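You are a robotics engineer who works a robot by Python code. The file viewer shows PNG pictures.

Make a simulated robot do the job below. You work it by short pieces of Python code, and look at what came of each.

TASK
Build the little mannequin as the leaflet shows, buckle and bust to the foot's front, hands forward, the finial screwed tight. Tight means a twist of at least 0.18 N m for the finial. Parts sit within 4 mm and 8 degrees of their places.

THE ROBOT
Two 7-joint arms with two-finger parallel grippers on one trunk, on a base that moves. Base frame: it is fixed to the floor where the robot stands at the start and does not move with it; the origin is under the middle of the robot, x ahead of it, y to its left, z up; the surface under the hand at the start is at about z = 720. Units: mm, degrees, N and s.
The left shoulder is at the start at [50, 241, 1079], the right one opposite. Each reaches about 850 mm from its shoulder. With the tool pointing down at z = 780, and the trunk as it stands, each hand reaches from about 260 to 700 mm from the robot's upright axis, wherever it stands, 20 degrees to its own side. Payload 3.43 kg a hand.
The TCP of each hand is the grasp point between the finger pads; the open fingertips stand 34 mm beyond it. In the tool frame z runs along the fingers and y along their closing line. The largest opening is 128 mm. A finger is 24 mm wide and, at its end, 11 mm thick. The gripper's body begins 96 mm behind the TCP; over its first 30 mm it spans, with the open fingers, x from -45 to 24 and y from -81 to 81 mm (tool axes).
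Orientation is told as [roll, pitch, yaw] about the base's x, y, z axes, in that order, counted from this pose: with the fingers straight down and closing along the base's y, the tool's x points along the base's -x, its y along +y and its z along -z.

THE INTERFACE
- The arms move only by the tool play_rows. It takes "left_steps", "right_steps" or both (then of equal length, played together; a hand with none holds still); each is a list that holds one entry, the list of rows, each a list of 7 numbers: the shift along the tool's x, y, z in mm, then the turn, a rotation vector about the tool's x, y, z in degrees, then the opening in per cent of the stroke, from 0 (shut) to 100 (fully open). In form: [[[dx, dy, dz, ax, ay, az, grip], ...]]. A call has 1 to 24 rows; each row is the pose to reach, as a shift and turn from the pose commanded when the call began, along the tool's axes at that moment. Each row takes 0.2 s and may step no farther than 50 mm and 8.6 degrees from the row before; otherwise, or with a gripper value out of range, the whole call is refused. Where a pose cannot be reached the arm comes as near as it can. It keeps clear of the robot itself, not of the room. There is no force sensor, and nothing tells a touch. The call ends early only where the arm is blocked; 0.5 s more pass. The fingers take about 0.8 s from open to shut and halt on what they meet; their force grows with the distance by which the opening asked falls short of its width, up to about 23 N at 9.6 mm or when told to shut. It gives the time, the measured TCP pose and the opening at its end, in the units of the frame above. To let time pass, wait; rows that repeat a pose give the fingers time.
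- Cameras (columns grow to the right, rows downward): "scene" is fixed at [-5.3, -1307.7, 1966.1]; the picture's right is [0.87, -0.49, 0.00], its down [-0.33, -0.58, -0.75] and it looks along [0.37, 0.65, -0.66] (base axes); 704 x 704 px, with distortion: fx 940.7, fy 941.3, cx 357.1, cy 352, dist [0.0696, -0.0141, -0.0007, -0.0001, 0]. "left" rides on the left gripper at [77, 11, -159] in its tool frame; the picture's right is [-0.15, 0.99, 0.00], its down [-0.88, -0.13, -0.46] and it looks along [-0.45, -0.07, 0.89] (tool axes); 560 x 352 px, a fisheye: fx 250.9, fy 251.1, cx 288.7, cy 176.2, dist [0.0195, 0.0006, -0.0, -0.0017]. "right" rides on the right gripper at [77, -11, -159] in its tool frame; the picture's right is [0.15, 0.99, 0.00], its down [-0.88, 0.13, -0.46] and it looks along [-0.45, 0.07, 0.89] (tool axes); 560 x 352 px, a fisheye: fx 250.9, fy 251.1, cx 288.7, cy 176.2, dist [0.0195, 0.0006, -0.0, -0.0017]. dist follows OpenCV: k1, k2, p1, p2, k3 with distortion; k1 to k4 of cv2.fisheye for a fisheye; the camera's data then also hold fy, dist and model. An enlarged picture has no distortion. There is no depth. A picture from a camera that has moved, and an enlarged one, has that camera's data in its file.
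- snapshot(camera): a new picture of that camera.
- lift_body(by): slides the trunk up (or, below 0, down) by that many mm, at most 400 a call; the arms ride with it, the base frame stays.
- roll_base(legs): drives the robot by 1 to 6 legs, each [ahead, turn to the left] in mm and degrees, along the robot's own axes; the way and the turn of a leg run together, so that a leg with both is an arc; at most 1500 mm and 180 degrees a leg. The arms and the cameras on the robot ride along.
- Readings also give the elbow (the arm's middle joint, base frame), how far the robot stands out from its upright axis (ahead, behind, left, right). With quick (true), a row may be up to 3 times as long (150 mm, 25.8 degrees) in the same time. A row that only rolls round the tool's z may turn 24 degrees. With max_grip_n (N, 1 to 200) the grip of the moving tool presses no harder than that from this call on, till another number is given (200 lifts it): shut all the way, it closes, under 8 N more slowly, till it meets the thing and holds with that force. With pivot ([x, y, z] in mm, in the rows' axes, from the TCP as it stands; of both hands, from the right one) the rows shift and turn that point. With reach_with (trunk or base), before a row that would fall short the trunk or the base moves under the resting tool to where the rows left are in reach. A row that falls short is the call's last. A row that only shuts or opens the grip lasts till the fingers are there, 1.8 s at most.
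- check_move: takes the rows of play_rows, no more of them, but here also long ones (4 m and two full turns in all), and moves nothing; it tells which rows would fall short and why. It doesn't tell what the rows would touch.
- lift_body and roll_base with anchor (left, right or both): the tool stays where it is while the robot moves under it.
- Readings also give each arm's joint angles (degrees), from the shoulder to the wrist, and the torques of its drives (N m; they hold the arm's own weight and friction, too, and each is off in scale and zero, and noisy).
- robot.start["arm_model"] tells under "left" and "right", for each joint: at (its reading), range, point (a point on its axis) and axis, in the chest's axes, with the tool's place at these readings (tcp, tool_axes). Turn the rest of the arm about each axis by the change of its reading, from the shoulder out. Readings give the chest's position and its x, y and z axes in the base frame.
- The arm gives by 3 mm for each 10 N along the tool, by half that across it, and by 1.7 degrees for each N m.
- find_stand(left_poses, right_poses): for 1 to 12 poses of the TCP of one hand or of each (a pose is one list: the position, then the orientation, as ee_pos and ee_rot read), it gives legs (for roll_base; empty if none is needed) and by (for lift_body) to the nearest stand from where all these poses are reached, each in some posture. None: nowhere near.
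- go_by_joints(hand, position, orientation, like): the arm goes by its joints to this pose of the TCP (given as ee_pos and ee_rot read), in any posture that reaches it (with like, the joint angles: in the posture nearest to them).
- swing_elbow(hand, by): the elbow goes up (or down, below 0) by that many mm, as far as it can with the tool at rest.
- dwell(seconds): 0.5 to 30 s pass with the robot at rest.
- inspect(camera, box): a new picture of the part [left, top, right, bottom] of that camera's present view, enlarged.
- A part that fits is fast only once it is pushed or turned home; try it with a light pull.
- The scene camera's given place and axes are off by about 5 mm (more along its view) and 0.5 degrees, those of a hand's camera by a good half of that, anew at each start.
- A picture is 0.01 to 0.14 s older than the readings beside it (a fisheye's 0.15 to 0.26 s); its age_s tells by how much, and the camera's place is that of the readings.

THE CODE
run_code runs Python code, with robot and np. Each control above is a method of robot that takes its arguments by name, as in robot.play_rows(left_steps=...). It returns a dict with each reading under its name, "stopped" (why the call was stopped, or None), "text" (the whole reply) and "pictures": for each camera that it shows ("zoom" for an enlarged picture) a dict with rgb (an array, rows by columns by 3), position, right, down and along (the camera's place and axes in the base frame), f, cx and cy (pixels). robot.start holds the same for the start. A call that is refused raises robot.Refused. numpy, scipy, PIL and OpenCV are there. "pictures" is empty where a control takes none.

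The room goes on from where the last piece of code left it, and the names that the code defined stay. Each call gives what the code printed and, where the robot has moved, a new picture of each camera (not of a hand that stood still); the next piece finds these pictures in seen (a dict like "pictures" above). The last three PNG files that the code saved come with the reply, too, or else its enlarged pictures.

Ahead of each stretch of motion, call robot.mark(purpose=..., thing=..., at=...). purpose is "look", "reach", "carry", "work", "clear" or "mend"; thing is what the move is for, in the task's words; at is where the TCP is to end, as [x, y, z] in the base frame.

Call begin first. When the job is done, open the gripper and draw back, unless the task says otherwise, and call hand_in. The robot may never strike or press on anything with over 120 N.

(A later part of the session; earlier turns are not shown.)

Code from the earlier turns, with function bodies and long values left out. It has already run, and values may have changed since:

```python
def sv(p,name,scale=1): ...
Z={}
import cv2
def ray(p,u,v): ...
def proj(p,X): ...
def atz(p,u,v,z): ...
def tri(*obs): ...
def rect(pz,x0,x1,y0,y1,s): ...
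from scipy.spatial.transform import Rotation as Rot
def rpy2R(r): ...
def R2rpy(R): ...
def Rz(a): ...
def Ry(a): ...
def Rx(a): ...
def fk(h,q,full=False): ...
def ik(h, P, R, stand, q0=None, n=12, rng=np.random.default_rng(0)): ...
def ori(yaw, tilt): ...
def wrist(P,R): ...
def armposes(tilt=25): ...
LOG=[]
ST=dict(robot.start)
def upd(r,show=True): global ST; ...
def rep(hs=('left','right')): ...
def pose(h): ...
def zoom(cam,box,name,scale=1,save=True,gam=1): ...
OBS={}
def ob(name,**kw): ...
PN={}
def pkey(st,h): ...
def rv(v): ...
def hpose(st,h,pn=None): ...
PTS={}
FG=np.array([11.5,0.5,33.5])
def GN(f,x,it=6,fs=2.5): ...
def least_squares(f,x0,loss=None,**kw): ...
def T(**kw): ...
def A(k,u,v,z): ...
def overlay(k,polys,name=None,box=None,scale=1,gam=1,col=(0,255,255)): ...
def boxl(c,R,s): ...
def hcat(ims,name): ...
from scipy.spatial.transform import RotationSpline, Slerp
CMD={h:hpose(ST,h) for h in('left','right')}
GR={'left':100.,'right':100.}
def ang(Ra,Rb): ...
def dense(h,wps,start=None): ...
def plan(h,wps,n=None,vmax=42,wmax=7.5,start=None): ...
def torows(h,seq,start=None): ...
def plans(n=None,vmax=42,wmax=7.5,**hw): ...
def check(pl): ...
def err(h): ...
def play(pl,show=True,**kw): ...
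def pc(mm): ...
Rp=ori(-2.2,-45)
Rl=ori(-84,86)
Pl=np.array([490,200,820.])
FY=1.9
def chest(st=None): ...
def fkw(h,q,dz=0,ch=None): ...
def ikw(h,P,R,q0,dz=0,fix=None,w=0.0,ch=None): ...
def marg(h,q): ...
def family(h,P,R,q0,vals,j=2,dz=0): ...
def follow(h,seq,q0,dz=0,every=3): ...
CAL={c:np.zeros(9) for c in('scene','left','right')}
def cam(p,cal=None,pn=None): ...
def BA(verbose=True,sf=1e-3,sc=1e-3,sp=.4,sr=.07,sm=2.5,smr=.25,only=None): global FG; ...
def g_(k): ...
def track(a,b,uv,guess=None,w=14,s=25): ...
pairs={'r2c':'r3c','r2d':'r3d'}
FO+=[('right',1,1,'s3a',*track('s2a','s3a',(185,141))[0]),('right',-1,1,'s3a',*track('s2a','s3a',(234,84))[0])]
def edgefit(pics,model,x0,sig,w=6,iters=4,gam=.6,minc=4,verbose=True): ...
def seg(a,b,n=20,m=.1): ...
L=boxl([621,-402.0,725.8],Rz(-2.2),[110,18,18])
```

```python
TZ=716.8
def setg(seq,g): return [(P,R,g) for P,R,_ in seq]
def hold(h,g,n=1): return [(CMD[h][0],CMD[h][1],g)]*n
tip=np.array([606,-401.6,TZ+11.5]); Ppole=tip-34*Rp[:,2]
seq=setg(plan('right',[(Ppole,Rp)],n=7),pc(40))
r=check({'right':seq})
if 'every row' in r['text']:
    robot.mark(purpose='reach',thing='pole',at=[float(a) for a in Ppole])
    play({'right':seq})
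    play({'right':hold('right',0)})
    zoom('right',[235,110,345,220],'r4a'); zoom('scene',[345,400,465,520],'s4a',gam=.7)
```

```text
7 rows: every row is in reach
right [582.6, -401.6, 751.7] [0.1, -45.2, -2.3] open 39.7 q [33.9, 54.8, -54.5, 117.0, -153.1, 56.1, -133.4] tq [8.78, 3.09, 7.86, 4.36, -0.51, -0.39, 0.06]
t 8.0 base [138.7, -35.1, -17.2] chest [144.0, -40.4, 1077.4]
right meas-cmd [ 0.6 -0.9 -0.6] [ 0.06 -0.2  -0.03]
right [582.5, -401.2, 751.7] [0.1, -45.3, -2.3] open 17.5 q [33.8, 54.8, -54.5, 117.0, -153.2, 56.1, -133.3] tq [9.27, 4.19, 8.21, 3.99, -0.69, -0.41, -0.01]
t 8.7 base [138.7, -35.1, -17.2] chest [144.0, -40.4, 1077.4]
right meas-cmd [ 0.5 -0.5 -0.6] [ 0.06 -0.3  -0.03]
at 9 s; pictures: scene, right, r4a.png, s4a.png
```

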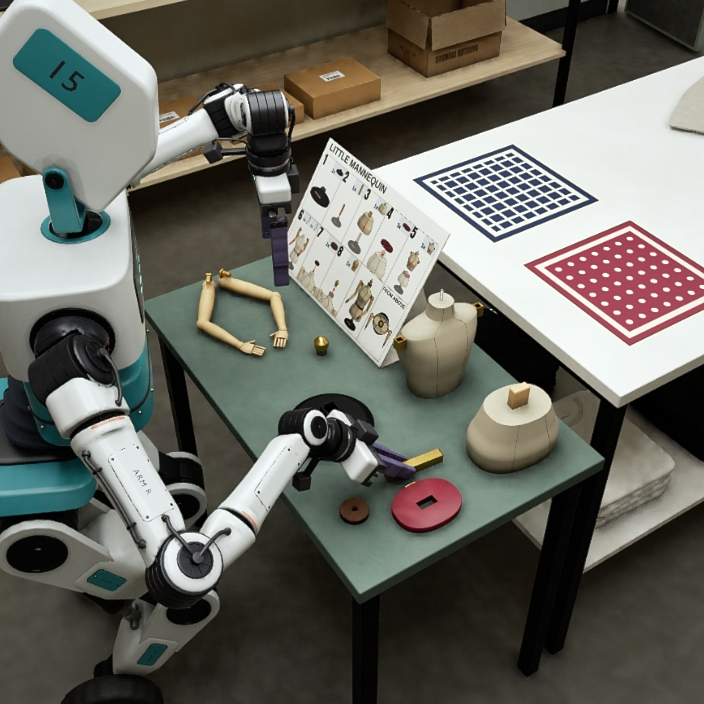

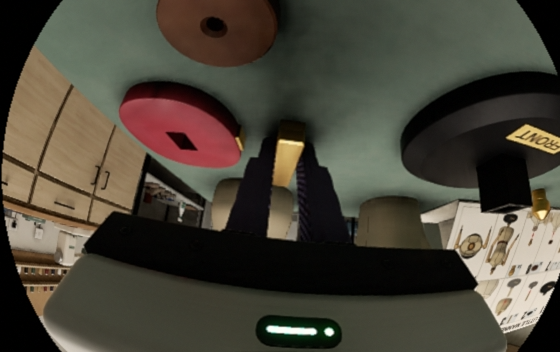

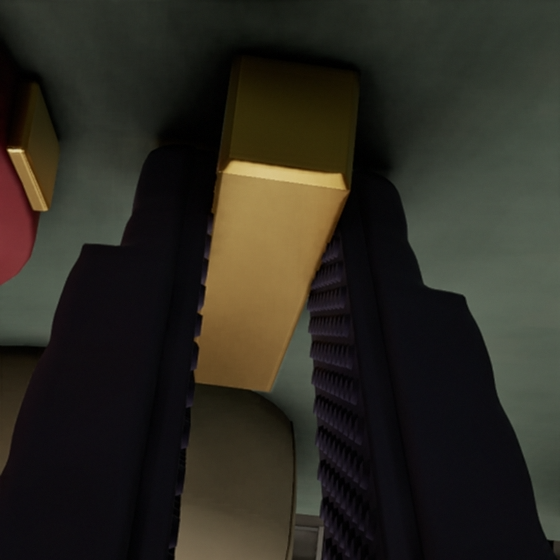

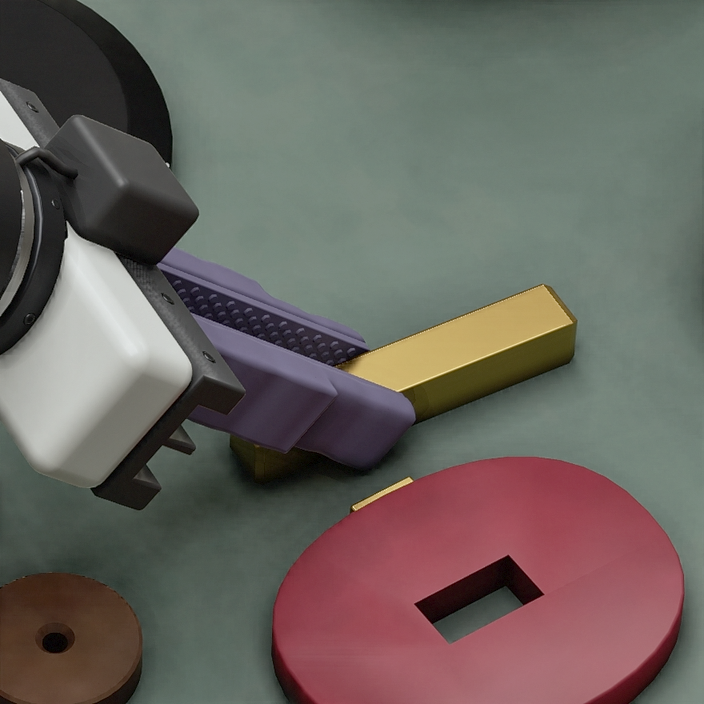

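```python
P,R=pose('right')
pole_c=R.T@(np.array([621,-402.0,725.8])-P); pole_c[1]=0
pole_R=R.T@Rz(-2.3)@np.array([[0,0,-1],[0,1,0],[1,0,0.]])  # columns: pole axes, z = up end
print(pole_c,pole_R)
FC=np.mean([PTS[k] for k in('s1','s2','s3','s4')],0); print(FC)
def hand_for(objP,objR,c,Rrel):
    R=objR@Rrel.T; return np.array(objP)-R@c,R
Pi,Ri=hand_for(FC+[0,0,55+14],Rz(FY-90),pole_c,pole_R); print(Pi,R2rpy(Ri))
Rm=Slerp([0,1],Rot.from_matrix([Rp,Ri]))(.5).as_matrix()
pl=plans(right=[(Ppole+[-3,0,40],Rp),([552,-335,868],Rm),(Pi+[0,-3,12],Slerp([0,1],Rot.from_matrix([Rp,Ri]))(.93).as_matrix()),(Pi,Ri)],left=[([545,60,950],ori(-50,45)),(Pl-[0,0,4],Rl)],wmax=7)
for P,R,g in pl['right'][::2]: print((P+R@(pole_c-55*pole_R[:,2])).round(0),end=' ')
r=check(pl)
if 'every row' in r['text']:
    robot.mark(purpose='carry',thing='pole',at=[float(a) for a in Pi-[0,0,50]])
    play(pl)
```

```text
[-8.67  0.   45.59] [[-0.71  0.    0.7 ]
 [ 0.    1.    0.  ]
 [-0.7   0.   -0.71]]
[ 539.96 -245.16  772.36]
[ 540.74 -271.05  879.86] [  0.1  44.7 -88.1]
[ 674. -404.  740.] [ 661. -400.  792.] [ 648. -392.  795.] [ 633. -380.  792.] [ 616. -363.  789.] [ 598. -342.  788.] [ 580. -315.  790.] [ 563. -287.  793.] [ 550. -262.  796.] [ 541. -247.  789.] 20 rows: every row is in reach
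right [541.7, -271.2, 881.1] [0.1, 44.6, -88.0] open 17.5 q [53.8, 36.0, -40.8, 91.7, -78.3, 95.2, -61.5] tq [13.51, 0.88, 8.31, 3.51, 0.98, -0.35, 0.11]
left [489.9, 199.7, 815.5] [1.9, 85.8, -82.0] open 127.8 q [93.7, 10.5, -146.3, 103.8, 111.9, -115.5, 19.7] tq [12.07, -0.16, 1.9, -0.19, 0.21, -1.3, -0.01]
t 13.2 base [138.7, -35.1, -17.2] chest [143.9, -39.9, 1077.5]
right meas-cmd [ 1.  -0.2  1.2] [-0.1 -0.   0.1]
left meas-cmd [-0.1 -0.3 -0.5] [-0.18 -0.16  0.1 ]
at 13 s; pictures: scene, right, left
```

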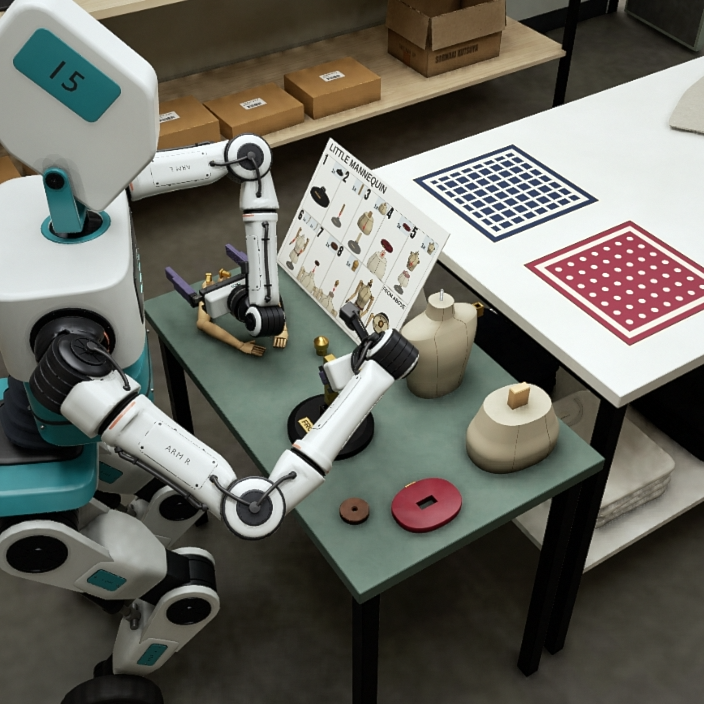

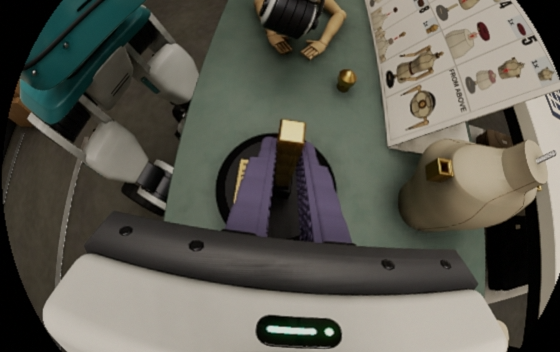

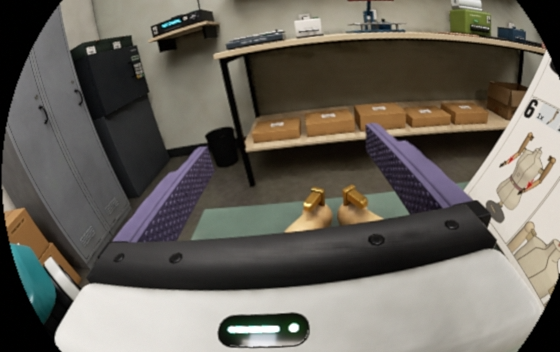

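```python
upd(robot.dwell(seconds=0.5),False)
zoom('right',[235,110,345,220],'r5a',gam=.5); zoom('scene',[285,345,405,465],'s5a',gam=.6)
zoom('left',[285,165,385,265],'l5a',save=False); zoom('right',[385,120,560,260],'r5t',save=False); zoom('right',[320,50,380,110],'r5fin',save=False)
P,R=hpose(ST,'right')
L=boxl(P+R@pole_c,R@pole_R,[18,18,110])+[np.array([PTS[k] for k in('s1','s2','s3','s4','s1')])]+[np.array([PTS[k] for k in('f1','f2','f3','f4','f1')])]
print('tip',P+R@(pole_c-55*pole_R[:,2]),FC)
hcat([overlay('r5a',L,gam=.5,scale=1.4),overlay('s5a',L,gam=.6)],'o')
```

```text
tip [ 541.03 -245.47  787.25] [ 539.96 -245.16  772.36]
at 14 s; pictures: scene, r5a.png, s5a.png, o.png
```

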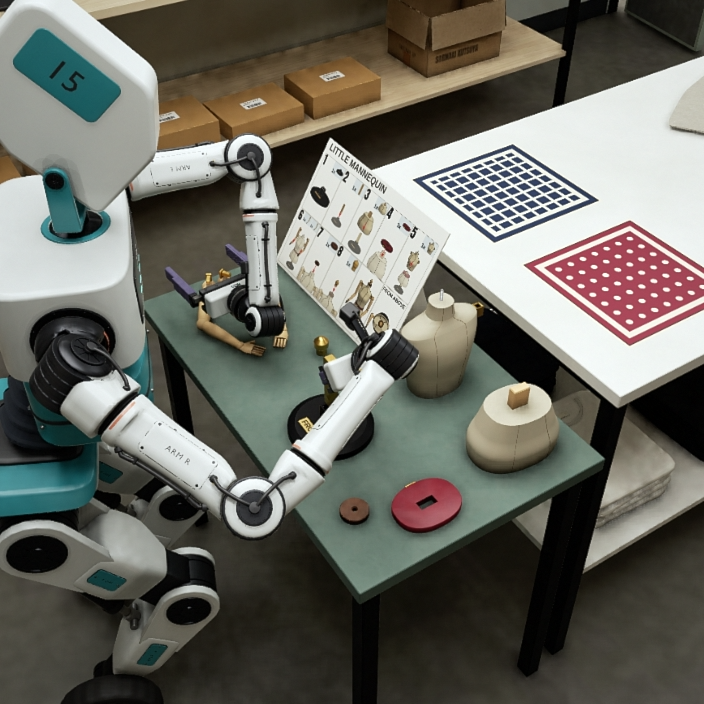

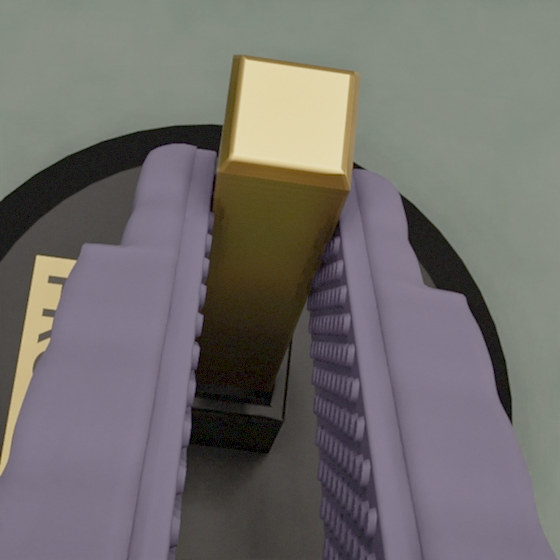

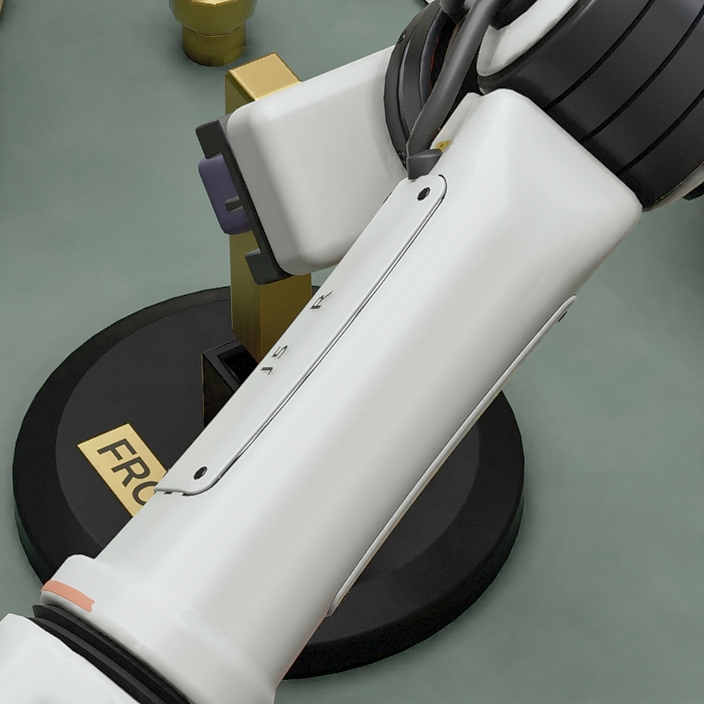

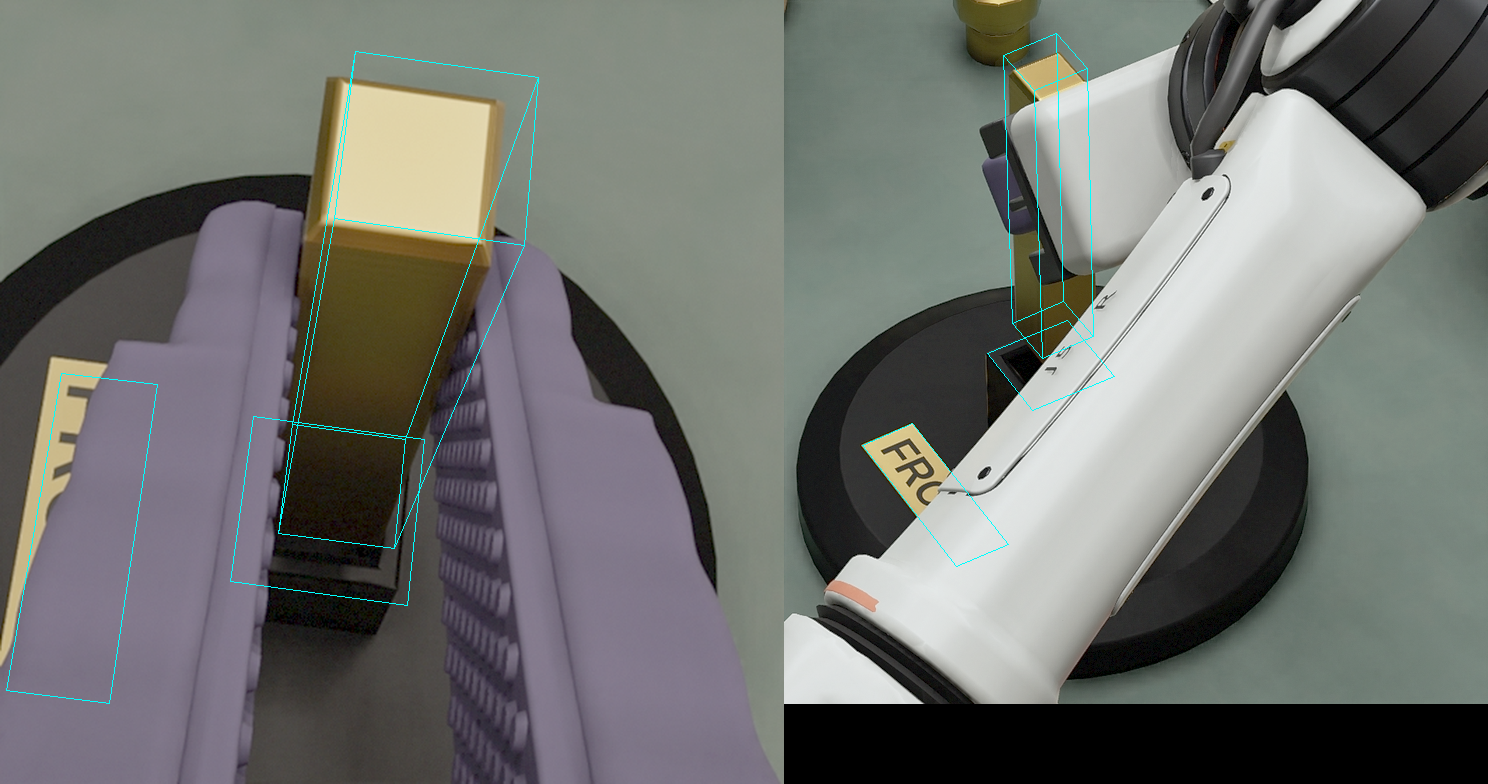

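```python
for k in ['r1','r1a','rfa','r3b','r4a','r5a','l1','l1an','l5a']:
    p=Z[k];c=p['cam'];P0=np.array(p['st'][c+'_ee_pos']);R_=rpy2R(p['st'][c+'_ee_rot']);M=np.stack([p['right'],p['down'],p['along']],1)
    print(k,R_.T@(p['position']-P0),np.degrees(Rot.from_matrix(R_.T@M).as_rotvec()),p['st'][c+'_opening'])
zoom('right',[165,110,415,240],'r5w',gam=.5)
L0=boxl([621,-402.0,725.8],Rz(-2.3),[110,18,18])
def fingers(k,h):
    P,R=hpose(Z[k]['st'],h); o=Z[k]['st'][h+'_opening']/2+FG[1]
    return [P+(R@np.array([[FG[0],s*o,-40],[FG[0],s*o,FG[2]],[-FG[0],s*o,FG[2]],[-FG[0],s*o,-40]]).T).T for s in(-1,1)]
hcat([overlay('r4a',L0+fingers('r4a','right'),gam=.5,scale=1.4),overlay('s4a',L0+fingers('s4a','right'),gam=.6)],'o')
```

```text
r1 [  77.48  -12.41 -157.68] [-22.47 -19.18  79.9 ] 128.3
r1a [  75.68  -10.58 -157.3 ] [-22.28 -19.4   79.83] 128.3
rfa [  75.68  -10.58 -157.3 ] [-22.28 -19.4   79.83] 128.3
r3b [  77.57  -11.21 -158.57] [-22.22 -19.2   80.04] 128.3
r4a [  76.75  -10.14 -159.18] [-22.32 -19.25  79.91] 17.5
r5a [  76.21  -13.29 -157.03] [-22.26 -19.24  79.96] 17.5
l1 [  78.9   11.1 -160.7] [-19.97 -23.2   96.36] 127.8
l1an [  77.67   11.4  -159.82] [-20.08 -23.22  96.43] 127.8
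l5a [  80.26    9.98 -157.59] [-20.04 -23.29  96.31] 127.8
at 14 s; pictures: r5w.png, o.png
```

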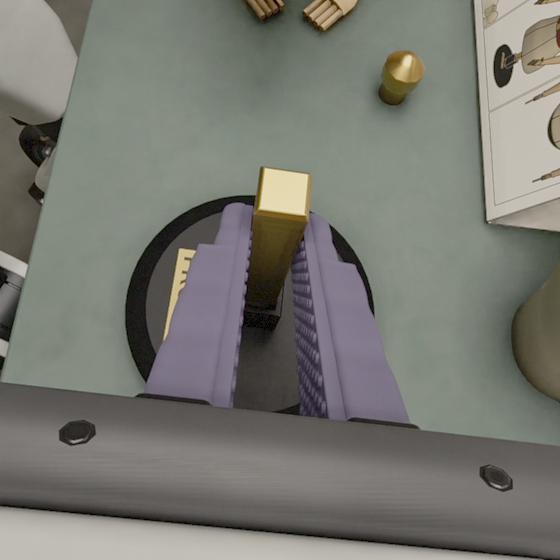

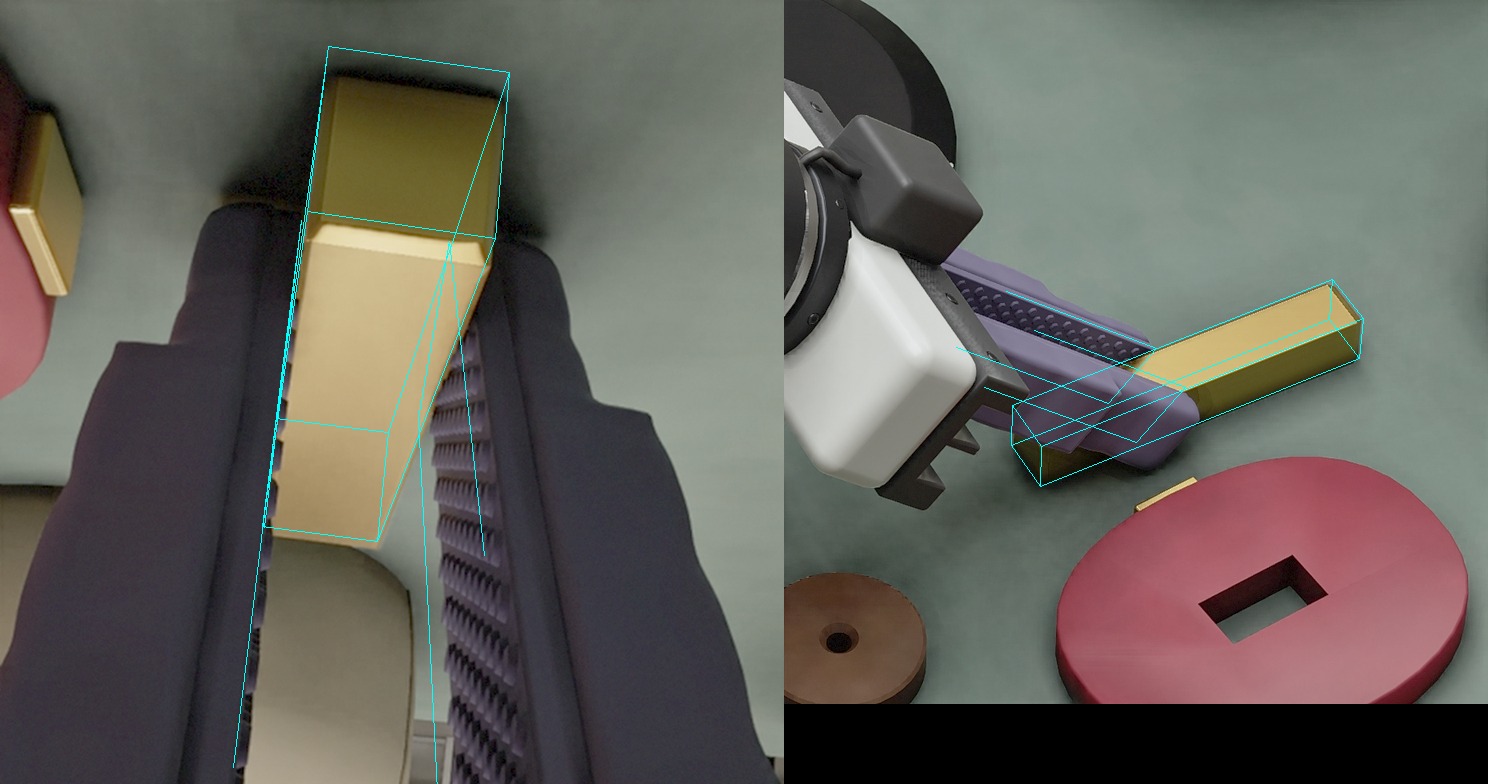

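```python
MN={'right':(np.array([77,-11,-159.]),rv([-22.3,-19.25,79.95])),'left':(np.array([77,11,-159.]),rv([-20.03,-23.24,96.37]))}
def cam(p,cal=None,pn=None):
    cal=CAL if cal is None else cal
    if isinstance(p,str): p=Z[p]
    c=p['cam']; k=cal[c]
    if c=='scene': o=np.array(p['position'],float)+k[:3]; M=rv(k[3:6])@np.stack([p['right'],p['down'],p['along']],1)
    else:
        P1,R1=hpose(p['st'],c,pn); o=P1+R1@(MN[c][0]+k[:3]); M=R1@rv(k[3:6])@MN[c][1]
    q=dict(p); q.update(position=o,right=M[:,0],down=M[:,1],along=M[:,2]); return q
hcat([overlay('r5t',[],gam=.6,scale=1.5),overlay('r5fin',[],gam=.7),overlay('l5a',[],gam=.7)],'o')
ob('f1',r5a=(36,255)); ob('s3',r5a=(284,421)); ob('s1',s5a=(203,353)); ob('f1',s5a=(78,446))
PN.clear(); BA(sm=4,smr=.35,sp=.5,sr=.08)
```

```text
cost 21.3 250
scene [-2.26 -2.45  6.51 -0.14 -0.    0.18  0.    0.    0.  ] +- [2.57 2.19 2.94 0.09 0.1  0.07 0.   0.   0.  ]
left [-6.74  0.82  5.09  0.03 -0.14  0.06 -0.    0.    0.  ] +- [0.55 0.56 0.78 0.14 0.14 0.08 0.   0.   0.  ]
right [-2.11  0.59  2.2  -0.16  0.28 -0.    0.   -0.   -0.  ] +- [0.49 0.42 0.73 0.1  0.13 0.07 0.   0.   0.  ]
fg [11.52  0.59 33.38]
[('left', [-0.11, -0.02, -0.02, -0.0, 0.02, 0.02]), ('left', [0.0, -0.0, 0.0, 0.0, 0.0, 0.0]), ('left', [0.19, 0.16, 0.07, -0.0, -0.02, -0.04]), ('right', [0.02, -0.24, -0.4, 0.01, 0.03, 0.03]), ('right', [0.0, 0.0, -0.0, -0.0, -0.0, -0.0]), ('right', [-0.15, -0.22, -0.19, -0.02, -0.0, 0.01]), ('right', [0.08, 0.34, 0.5, 0.04, -0.0, -0.04])]
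collar [ 481.3 -437.1  731.7] [0.7 0.5 1. ]
b1 [ 576.5 -478.   733.5] [0.7 0.5 0.8]
b2 [ 609.7 -476.1  733.4] [0.7 0.5 0.8]
b3 [ 610.6 -493.2  733.7] [0.7 0.6 0.8]
b4 [ 577.4 -495.4  733.6] [0.7 0.5 0.8]
f1 [ 487.9 -216.6  739.9] [0.5 0.5 0.8]
f2 [ 505.9 -215.8  740.1] [0.5 0.5 0.9]
f3 [ 508.  -276.1  740.1] [0.6 0.5 0.9]
f4 [ 489.9 -276.6  740.2] [0.6 0.5 0.9]
s1 [ 525.2 -231.1  774.6] [0.5 0.5 0.8]
s2 [ 553.9 -230.1  774.4] [0.6 0.5 0.8]
s3 [ 555.  -258.7  774. ] [0.5 0.5 0.8]
s4 [ 525.9 -259.6  774.7] [0.5 0.5 0.8]
lf1 [ 700.6 -141.5  731.9] [0.8 0.8 1.2]
lf2 [697.3 -61.3 730.6] [0.8 0.7 1.1]
hA1 [503.7 246.6 765. ] [0.9 2.4 2.2]
hA2 [513.6 241.8 764.3] [0.9 2.4 2.2]
tsock [ 686.5 -237.9  869.5] [0.6 0.6 0.8]
tcorner2 [361.1 277.9 718.6] [1.1 3.2 3. ]
big []
at 14 s; pictures: o.png
```

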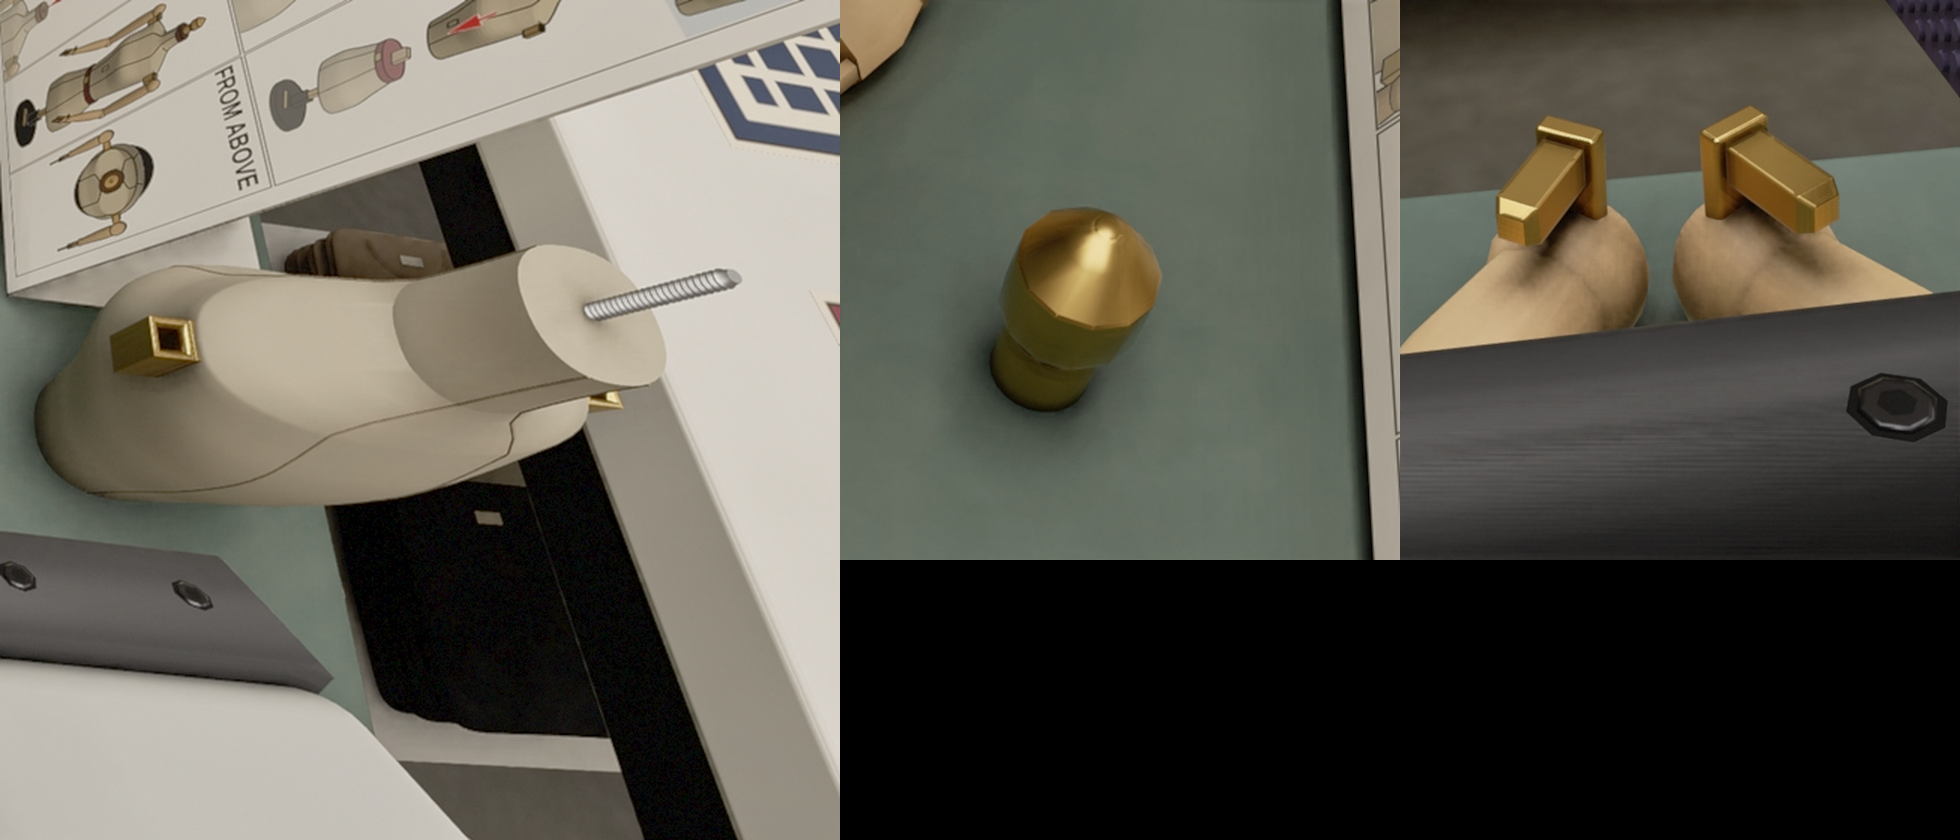

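```python
ob('lf1',r5t=(10.7,183.8)); ob('tsock',r5t=(114,224.5))
ob('stud',r5t=(489,184),torso=(334,58))
BA(sm=4,smr=.35,sp=.5,sr=.08,only=['s1','s2','s3','s4','stud','tsock','b1'])
TZ=PTS['b1'][2]-14
FC=np.mean([PTS[k] for k in('s1','s2','s3','s4')],0); print(FC)
a=T(belt=(277,254),r3b=(248,191),r1=(371,322))[0];b=T(belt=(257,220),r3b=(340,207),r1=(401,324))[0];c=T(belt=(518,120),r3b=(271,467),r1=(380,488))[0];d=T(belt=(540,151),r3b=(208,459),r1=(350,486))[0]
pc0=(a+b+c+d)/4-[0,0,9]; print(pc0)
P,R=hpose(Z['r4a']['st'],'right'); pole_c=R.T@(pc0-P); print(pole_c); pole_c[1]=0
P,R=hpose(ST,'right')
L=boxl(P+R@pole_c,R@pole_R,[18,18,110])+[np.array([PTS[k] for k in('s1','s2','s3','s4','s1')])]+[np.array([PTS[k] for k in('f1','f2','f3','f4','f1')])]
print('tip',P+R@(pole_c-55*pole_R[:,2]),FC)
hcat([overlay('r5a',L,gam=.45,scale=2,box=(130,20,420,480)),overlay('s5a',L,gam=.6,box=(150,20,380,440),scale=2.2)],'o')
```

```text
cost 22.3 258
scene [-2.98 -1.99  6.39 -0.15 -0.04  0.17  0.    0.    0.  ] +- [2.48 2.13 2.88 0.09 0.1  0.07 0.   0.   0.  ]
left [-6.71  0.84  5.14  0.04 -0.16  0.06  0.   -0.   -0.  ] +- [0.55 0.56 0.77 0.14 0.14 0.08 0.   0.   0.  ]
right [-2.17  0.65  2.27 -0.16  0.28  0.02 -0.    0.   -0.  ] +- [0.47 0.41 0.71 0.1  0.12 0.07 0.   0.   0.  ]
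fg [11.51  0.55 33.31]
[('left', [-0.13, -0.02, -0.04, -0.0, 0.02, 0.02]), ('left', [0.0, 0.0, 0.0, 0.0, -0.0, -0.0]), ('left', [0.16, 0.14, 0.12, -0.0, -0.02, -0.04]), ('right', [-0.0, -0.22, -0.35, 0.01, 0.01, 0.05]), ('right', [0.0, 0.0, 0.0, 0.0, 0.0, 0.0]), ('right', [-0.1, -0.26, -0.38, -0.01, 0.02, -0.02]), ('right', [0.11, 0.39, 0.63, 0.03, -0.01, -0.03])]
s1 [ 525.3 -231.1  774.9] [0.5 0.5 0.8]
s2 [ 553.9 -230.1  774.7] [0.5 0.5 0.8]
s3 [ 555.  -258.8  774.3] [0.5 0.4 0.8]
s4 [ 526.  -259.6  774.9] [0.5 0.5 0.8]
stud [ 773.5 -233.8  944.7] [1.1 0.9 0.9]
tsock [ 686.4 -237.9  869.7] [0.6 0.6 0.8]
b1 [ 576.6 -477.9  733.7] [0.7 0.5 0.8]
big []
[ 540.04 -244.92  774.68]
[ 620.9  -401.68  728.6 ]
[-10.58   0.99  43.54]
tip [ 540.98 -248.55  786.99] [ 540.04 -244.92  774.68]
at 14 s; pictures: o.png
```

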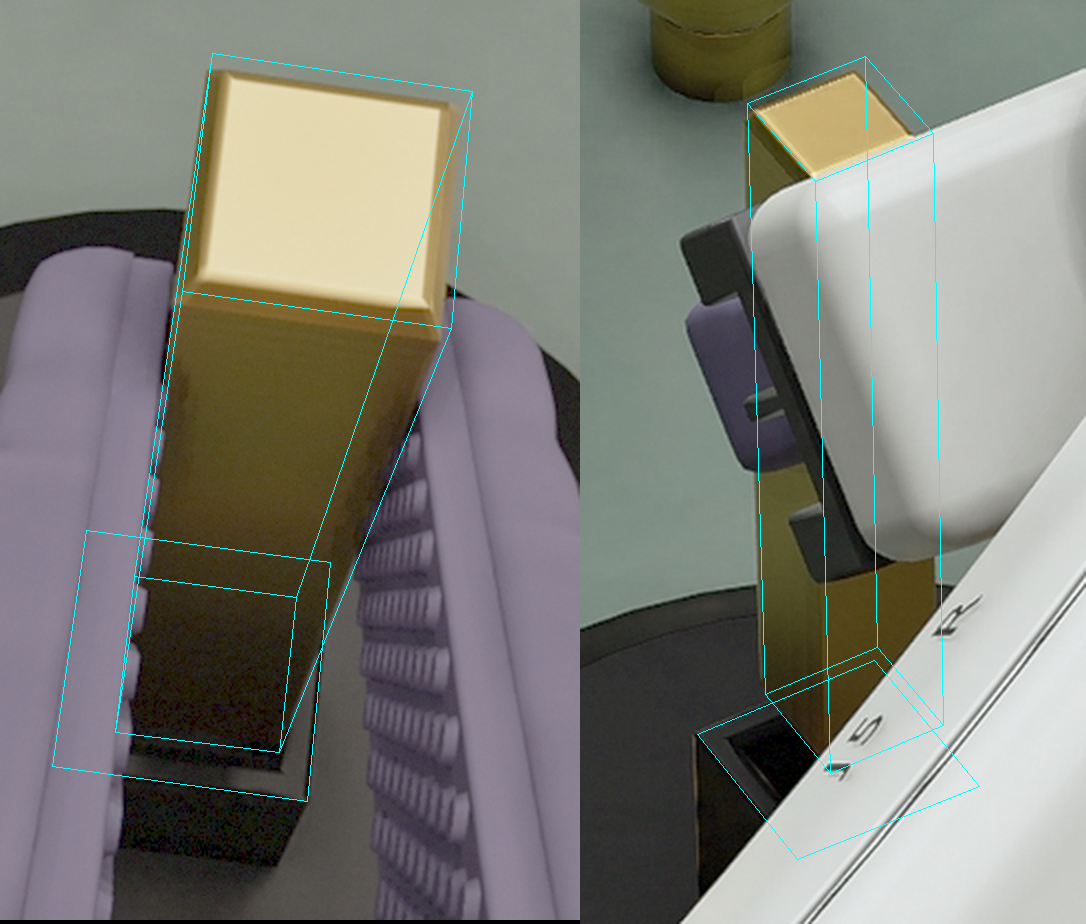

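```python
def rel(h,d,R=None): return (CMD[h][0]+np.array(d,float),CMD[h][1] if R is None else R@CMD[h][1])
def line(h,ds,g=None): return [(CMD[h][0]+np.array(d,float),CMD[h][1],GR[h] if g is None else g) for d in ds]
def force(h,st=None):
    st=st or ST; P,R,pts,ax=fkw(h,np.array(st[h+'_joint angles']),ch=chest(st))
    J=np.r_[np.cross(ax,P-pts).T/1000,ax.T]; return J,np.array(st[h+'_joint torques'])
robot.mark(purpose='carry',thing='pole',at=[540.1,-267.6,830])
play({'right':line('right',[[-.5,2.6,-3],[-.6,3.3,-8],[-.6,3.3,-14],[-.6,3.3,-20]])})
zoom('right',[235,110,345,220],'r6a',gam=.5)
```

```text
right [541.8, -268.0, 859.8] [0.1, 44.7, -87.9] open 17.5 q [51.7, 35.9, -41.5, 91.6, -79.6, 93.4, -63.2] tq [13.69, 1.57, 8.21, 3.84, 1.05, -0.33, 0.03]
t 14.7 base [138.7, -35.1, -17.2] chest [143.9, -40.0, 1077.5]
right meas-cmd [ 1.7 -0.3 -0.1] [-0.  -0.   0.2]
at 15 s; pictures: scene, right, r6a.png
```

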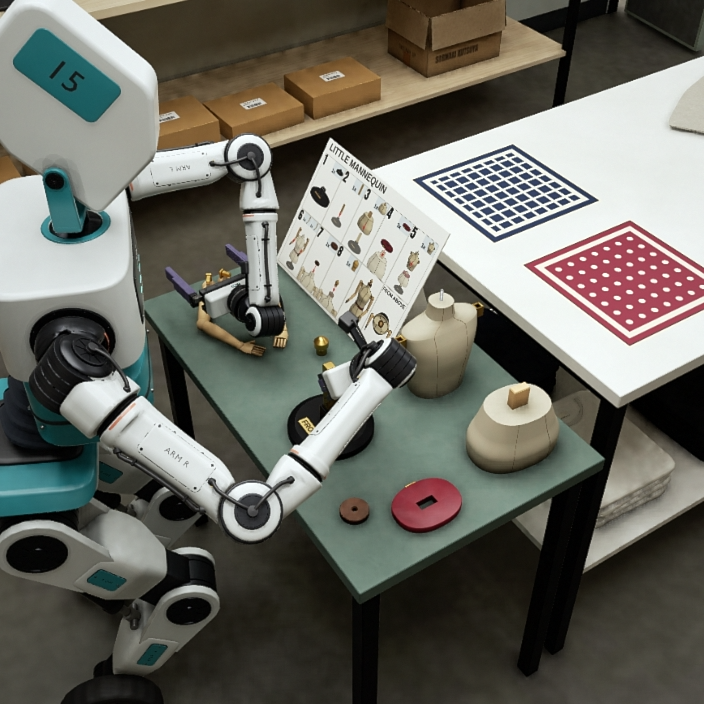

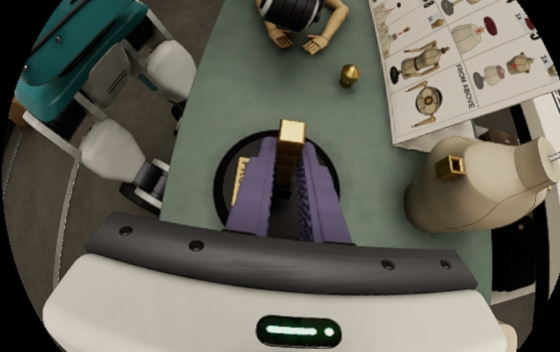

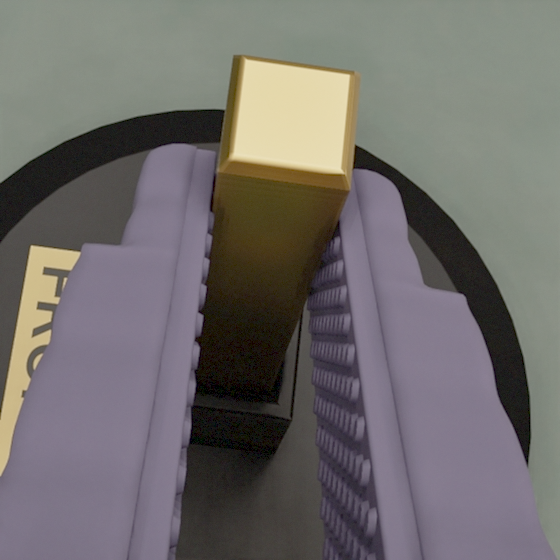

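```python
robot.mark(purpose='work',thing='pole',at=[540.1,-267.6,830])
play({'right':line('right',[[-.3,0,-7],[-.6,0,-15],[-.6,0,-22],[-.6,0,-26],[-.6,0,-29],[-.6,0,-31]])})
zoom('right',[235,110,345,220],'r6b',gam=.5); print(track('r6a','r6b',(243,58)),track('r6a','r6b',(350,185)))
```

```text
right [541.0, -268.5, 833.3] [0.1, 44.9, -88.0] open 17.5 q [49.2, 35.9, -42.4, 90.4, -80.9, 91.5, -66.3] tq [9.27, 1.73, 3.87, 1.85, -0.96, -0.15, -0.13]
t 16.2 base [138.6, -35.1, -17.2] chest [141.7, -39.8, 1077.8]
right meas-cmd [ 1.5 -0.8  4.4] [0.2  0.01 0.1 ]
((242.9, 57.6), 0.9) ((349.9, 184.9), 0.99)
at 16 s; pictures: scene, right, r6b.png
```

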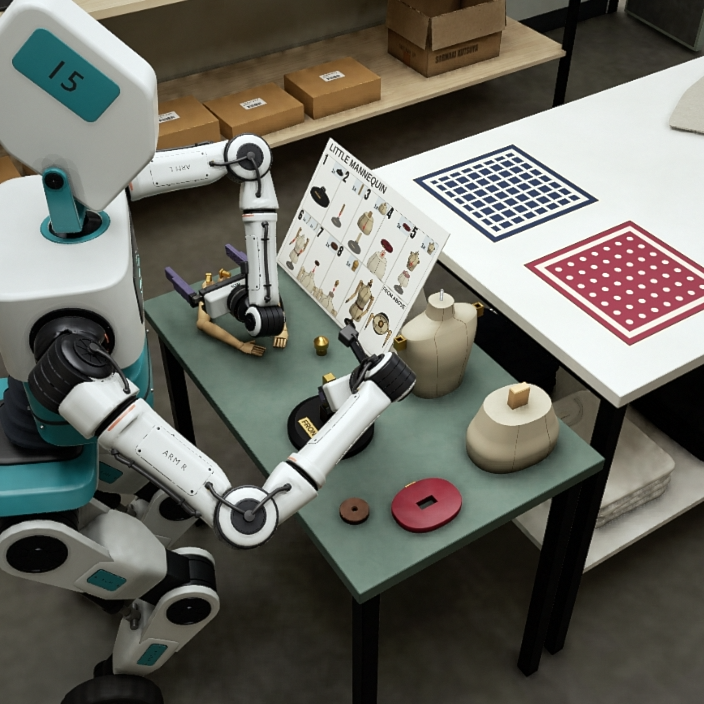

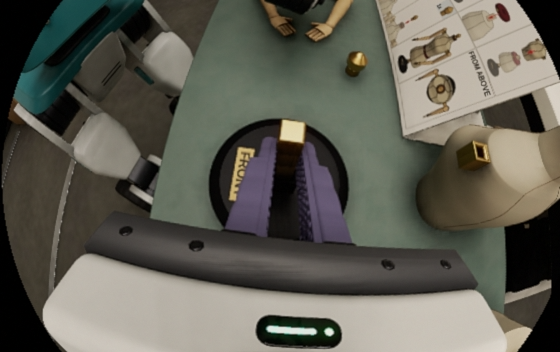

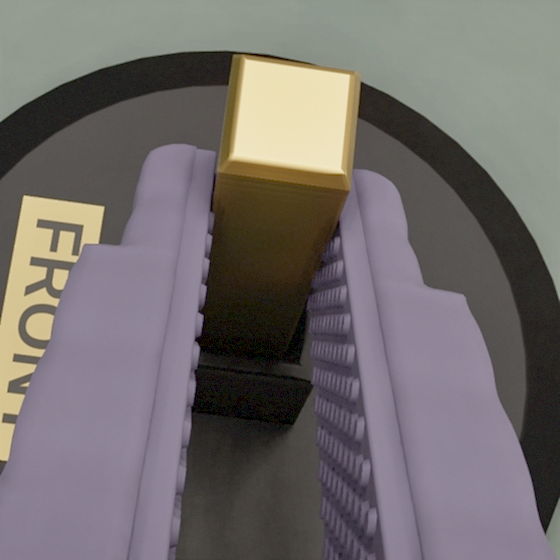

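```python
def dF(h,a,b):
    J,tb=force(h,b); _,ta=force(h,a); w=np.array([.5,.5,.4,.4,.12,.08,.05])
    return -np.linalg.lstsq((J[:3].T)/w[:,None],(tb-ta)/w,rcond=None)[0].round(1)
free=LOG[-2]; print('F',dF('right',free,ST))
play({'right':line('right',[[0,0,-1.5],[0,0,-3]])}); print('F',dF('right',free,ST))
zoom('scene',[285,345,405,465],'s6a',save=False); zoom('right',[235,110,345,220],'r6c',save=False)
play({'right':line('right',[[0,0,4],[0,0,8],[0,0,10]])}); print('F',dF('right',free,ST))
zoom('scene',[285,345,405,465],'s6b',save=False); zoom('right',[235,110,345,220],'r6d',save=False)
print('label in scene',track('s5a','s6a',(100,446)),track('s5a','s6b',(100,446)))
print('pole in hand',track('r6a','r6c',(350,185)),track('r6a','r6d',(350,185)))
print('label in hand',track('r6b','r6c',(60,215)),track('r6b','r6d',(60,215)))
hcat([overlay('s6a',[],gam=.6),overlay('s6b',[],gam=.6)],'o')
```

```text
F [-2.7 -2.1 13.4]
right [541.1, -268.7, 833.2] [0.1, 45.0, -87.9] open 17.5 q [49.1, 35.9, -42.4, 90.2, -80.8, 91.5, -66.6] tq [7.77, 1.83, 2.54, 1.15, -1.71, -0.1, -0.14]
t 16.7 base [138.7, -35.1, -17.2] chest [141.4, -39.7, 1077.7]
right meas-cmd [ 1.6 -1.   7.3] [0.3  0.01 0.2 ]
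F [-3.7 -2.5 18. ]
right [541.1, -267.5, 836.3] [0.1, 44.6, -88.0] open 17.5 q [49.5, 36.0, -42.5, 90.8, -81.0, 91.7, -65.7] tq [14.02, 1.79, 8.39, 3.91, 1.07, -0.24, 0.04]
t 17.9 base [138.7, -35.1, -17.2] chest [143.8, -40.2, 1077.8]
right meas-cmd [1.6 0.2 0.4] [-0.1 -0.   0.1]
F [ 0.4  0.7 -0.6]
label in scene ((100.0, 446.0), 1.0) ((100.0, 446.0), 1.0)
pole in hand ((350.0, 184.9), 0.99) ((350.3, 184.9), 0.98)
label in hand ((58.7, 215.1), 1.0) ((55.3, 216.0), 1.0)
at 18 s; pictures: scene, o.png
```

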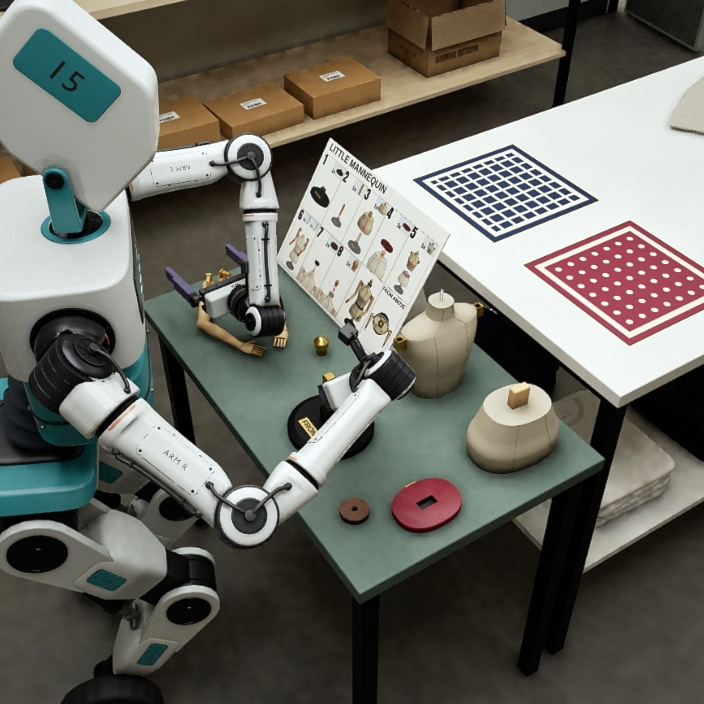

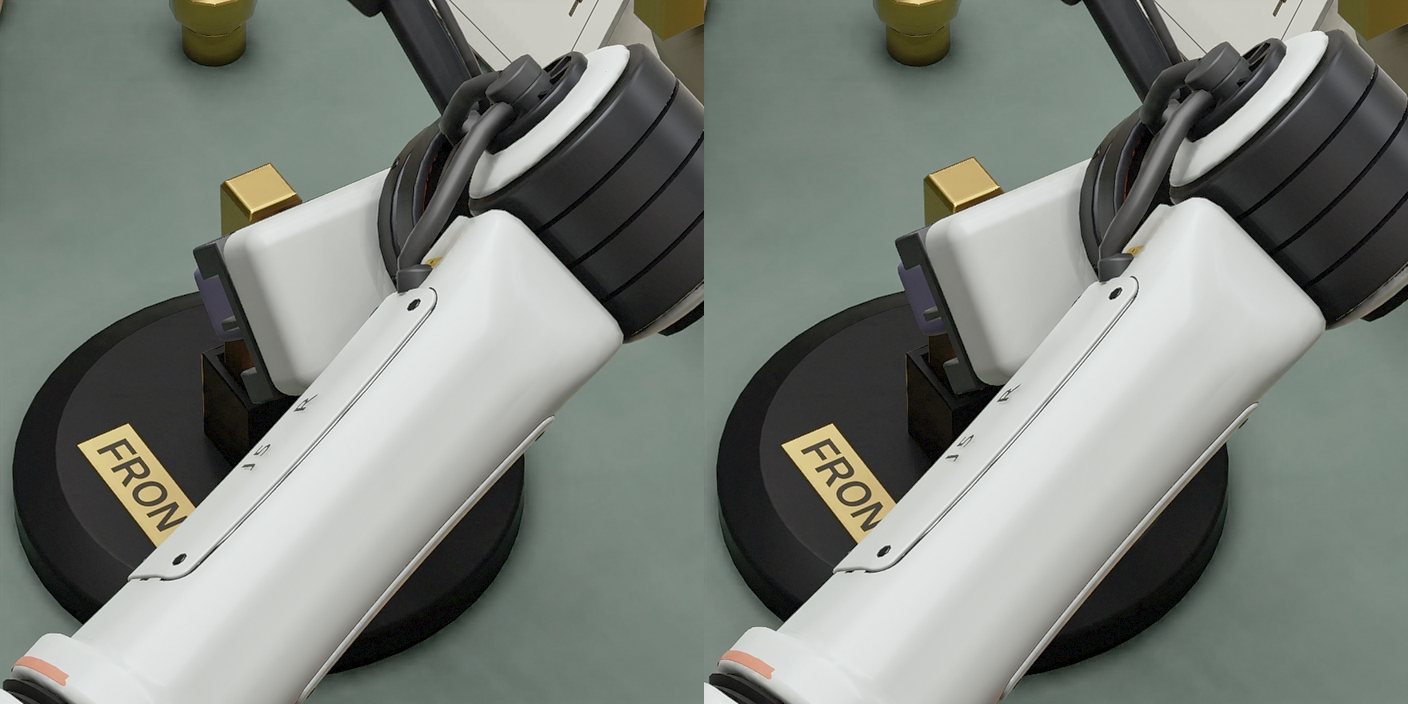

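```python
play({'right':line('right',[[0,0,-4],[0,0,-9],[0,0,-12],[0,0,-14]])}); print('F',dF('right',free,ST))
zoom('scene',[285,345,405,465],'s6c',save=False); zoom('right',[235,110,345,220],'r6e',save=False)
print('pole top in scene',track('s6a','s6c',(262,175)),'pole in hand',track('r6a','r6e',(350,185)))
# hips geometry from the pictures at hand
print(T(hips=(307,230),r3h=(285,453)),T(hips=(339,262),r3h=(234,448)))
hcat([overlay('hips',[],box=(280,80,470,280),scale=4),overlay('r3h',[],box=(100,380,420,560),scale=2.5,gam=.7)],'o')
```

```text
right [540.9, -268.4, 832.7] [0.5, 45.6, -87.8] open 17.6 q [48.8, 36.0, -42.3, 89.9, -80.4, 91.2, -67.2] tq [6.61, 2.18, -0.38, 0.68, -3.03, 0.26, -0.15]
t 19.1 base [138.7, -35.1, -17.2] chest [143.6, -40.1, 1078.0]
right meas-cmd [ 1.4 -0.7 10.8] [ 0.91 -0.25  0.02]
F [-4.3 -2.5 25.1]
pole top in scene ((261.3, 174.9), 0.98) pole in hand ((351.5, 181.7), 0.95)
(array([ 786.8, -431.7,  824.6]), [0.4, 0.4]) (array([ 786.6, -447.7,  825. ]), [0.1, 0.1])
at 19 s; pictures: scene, right, o.png
```

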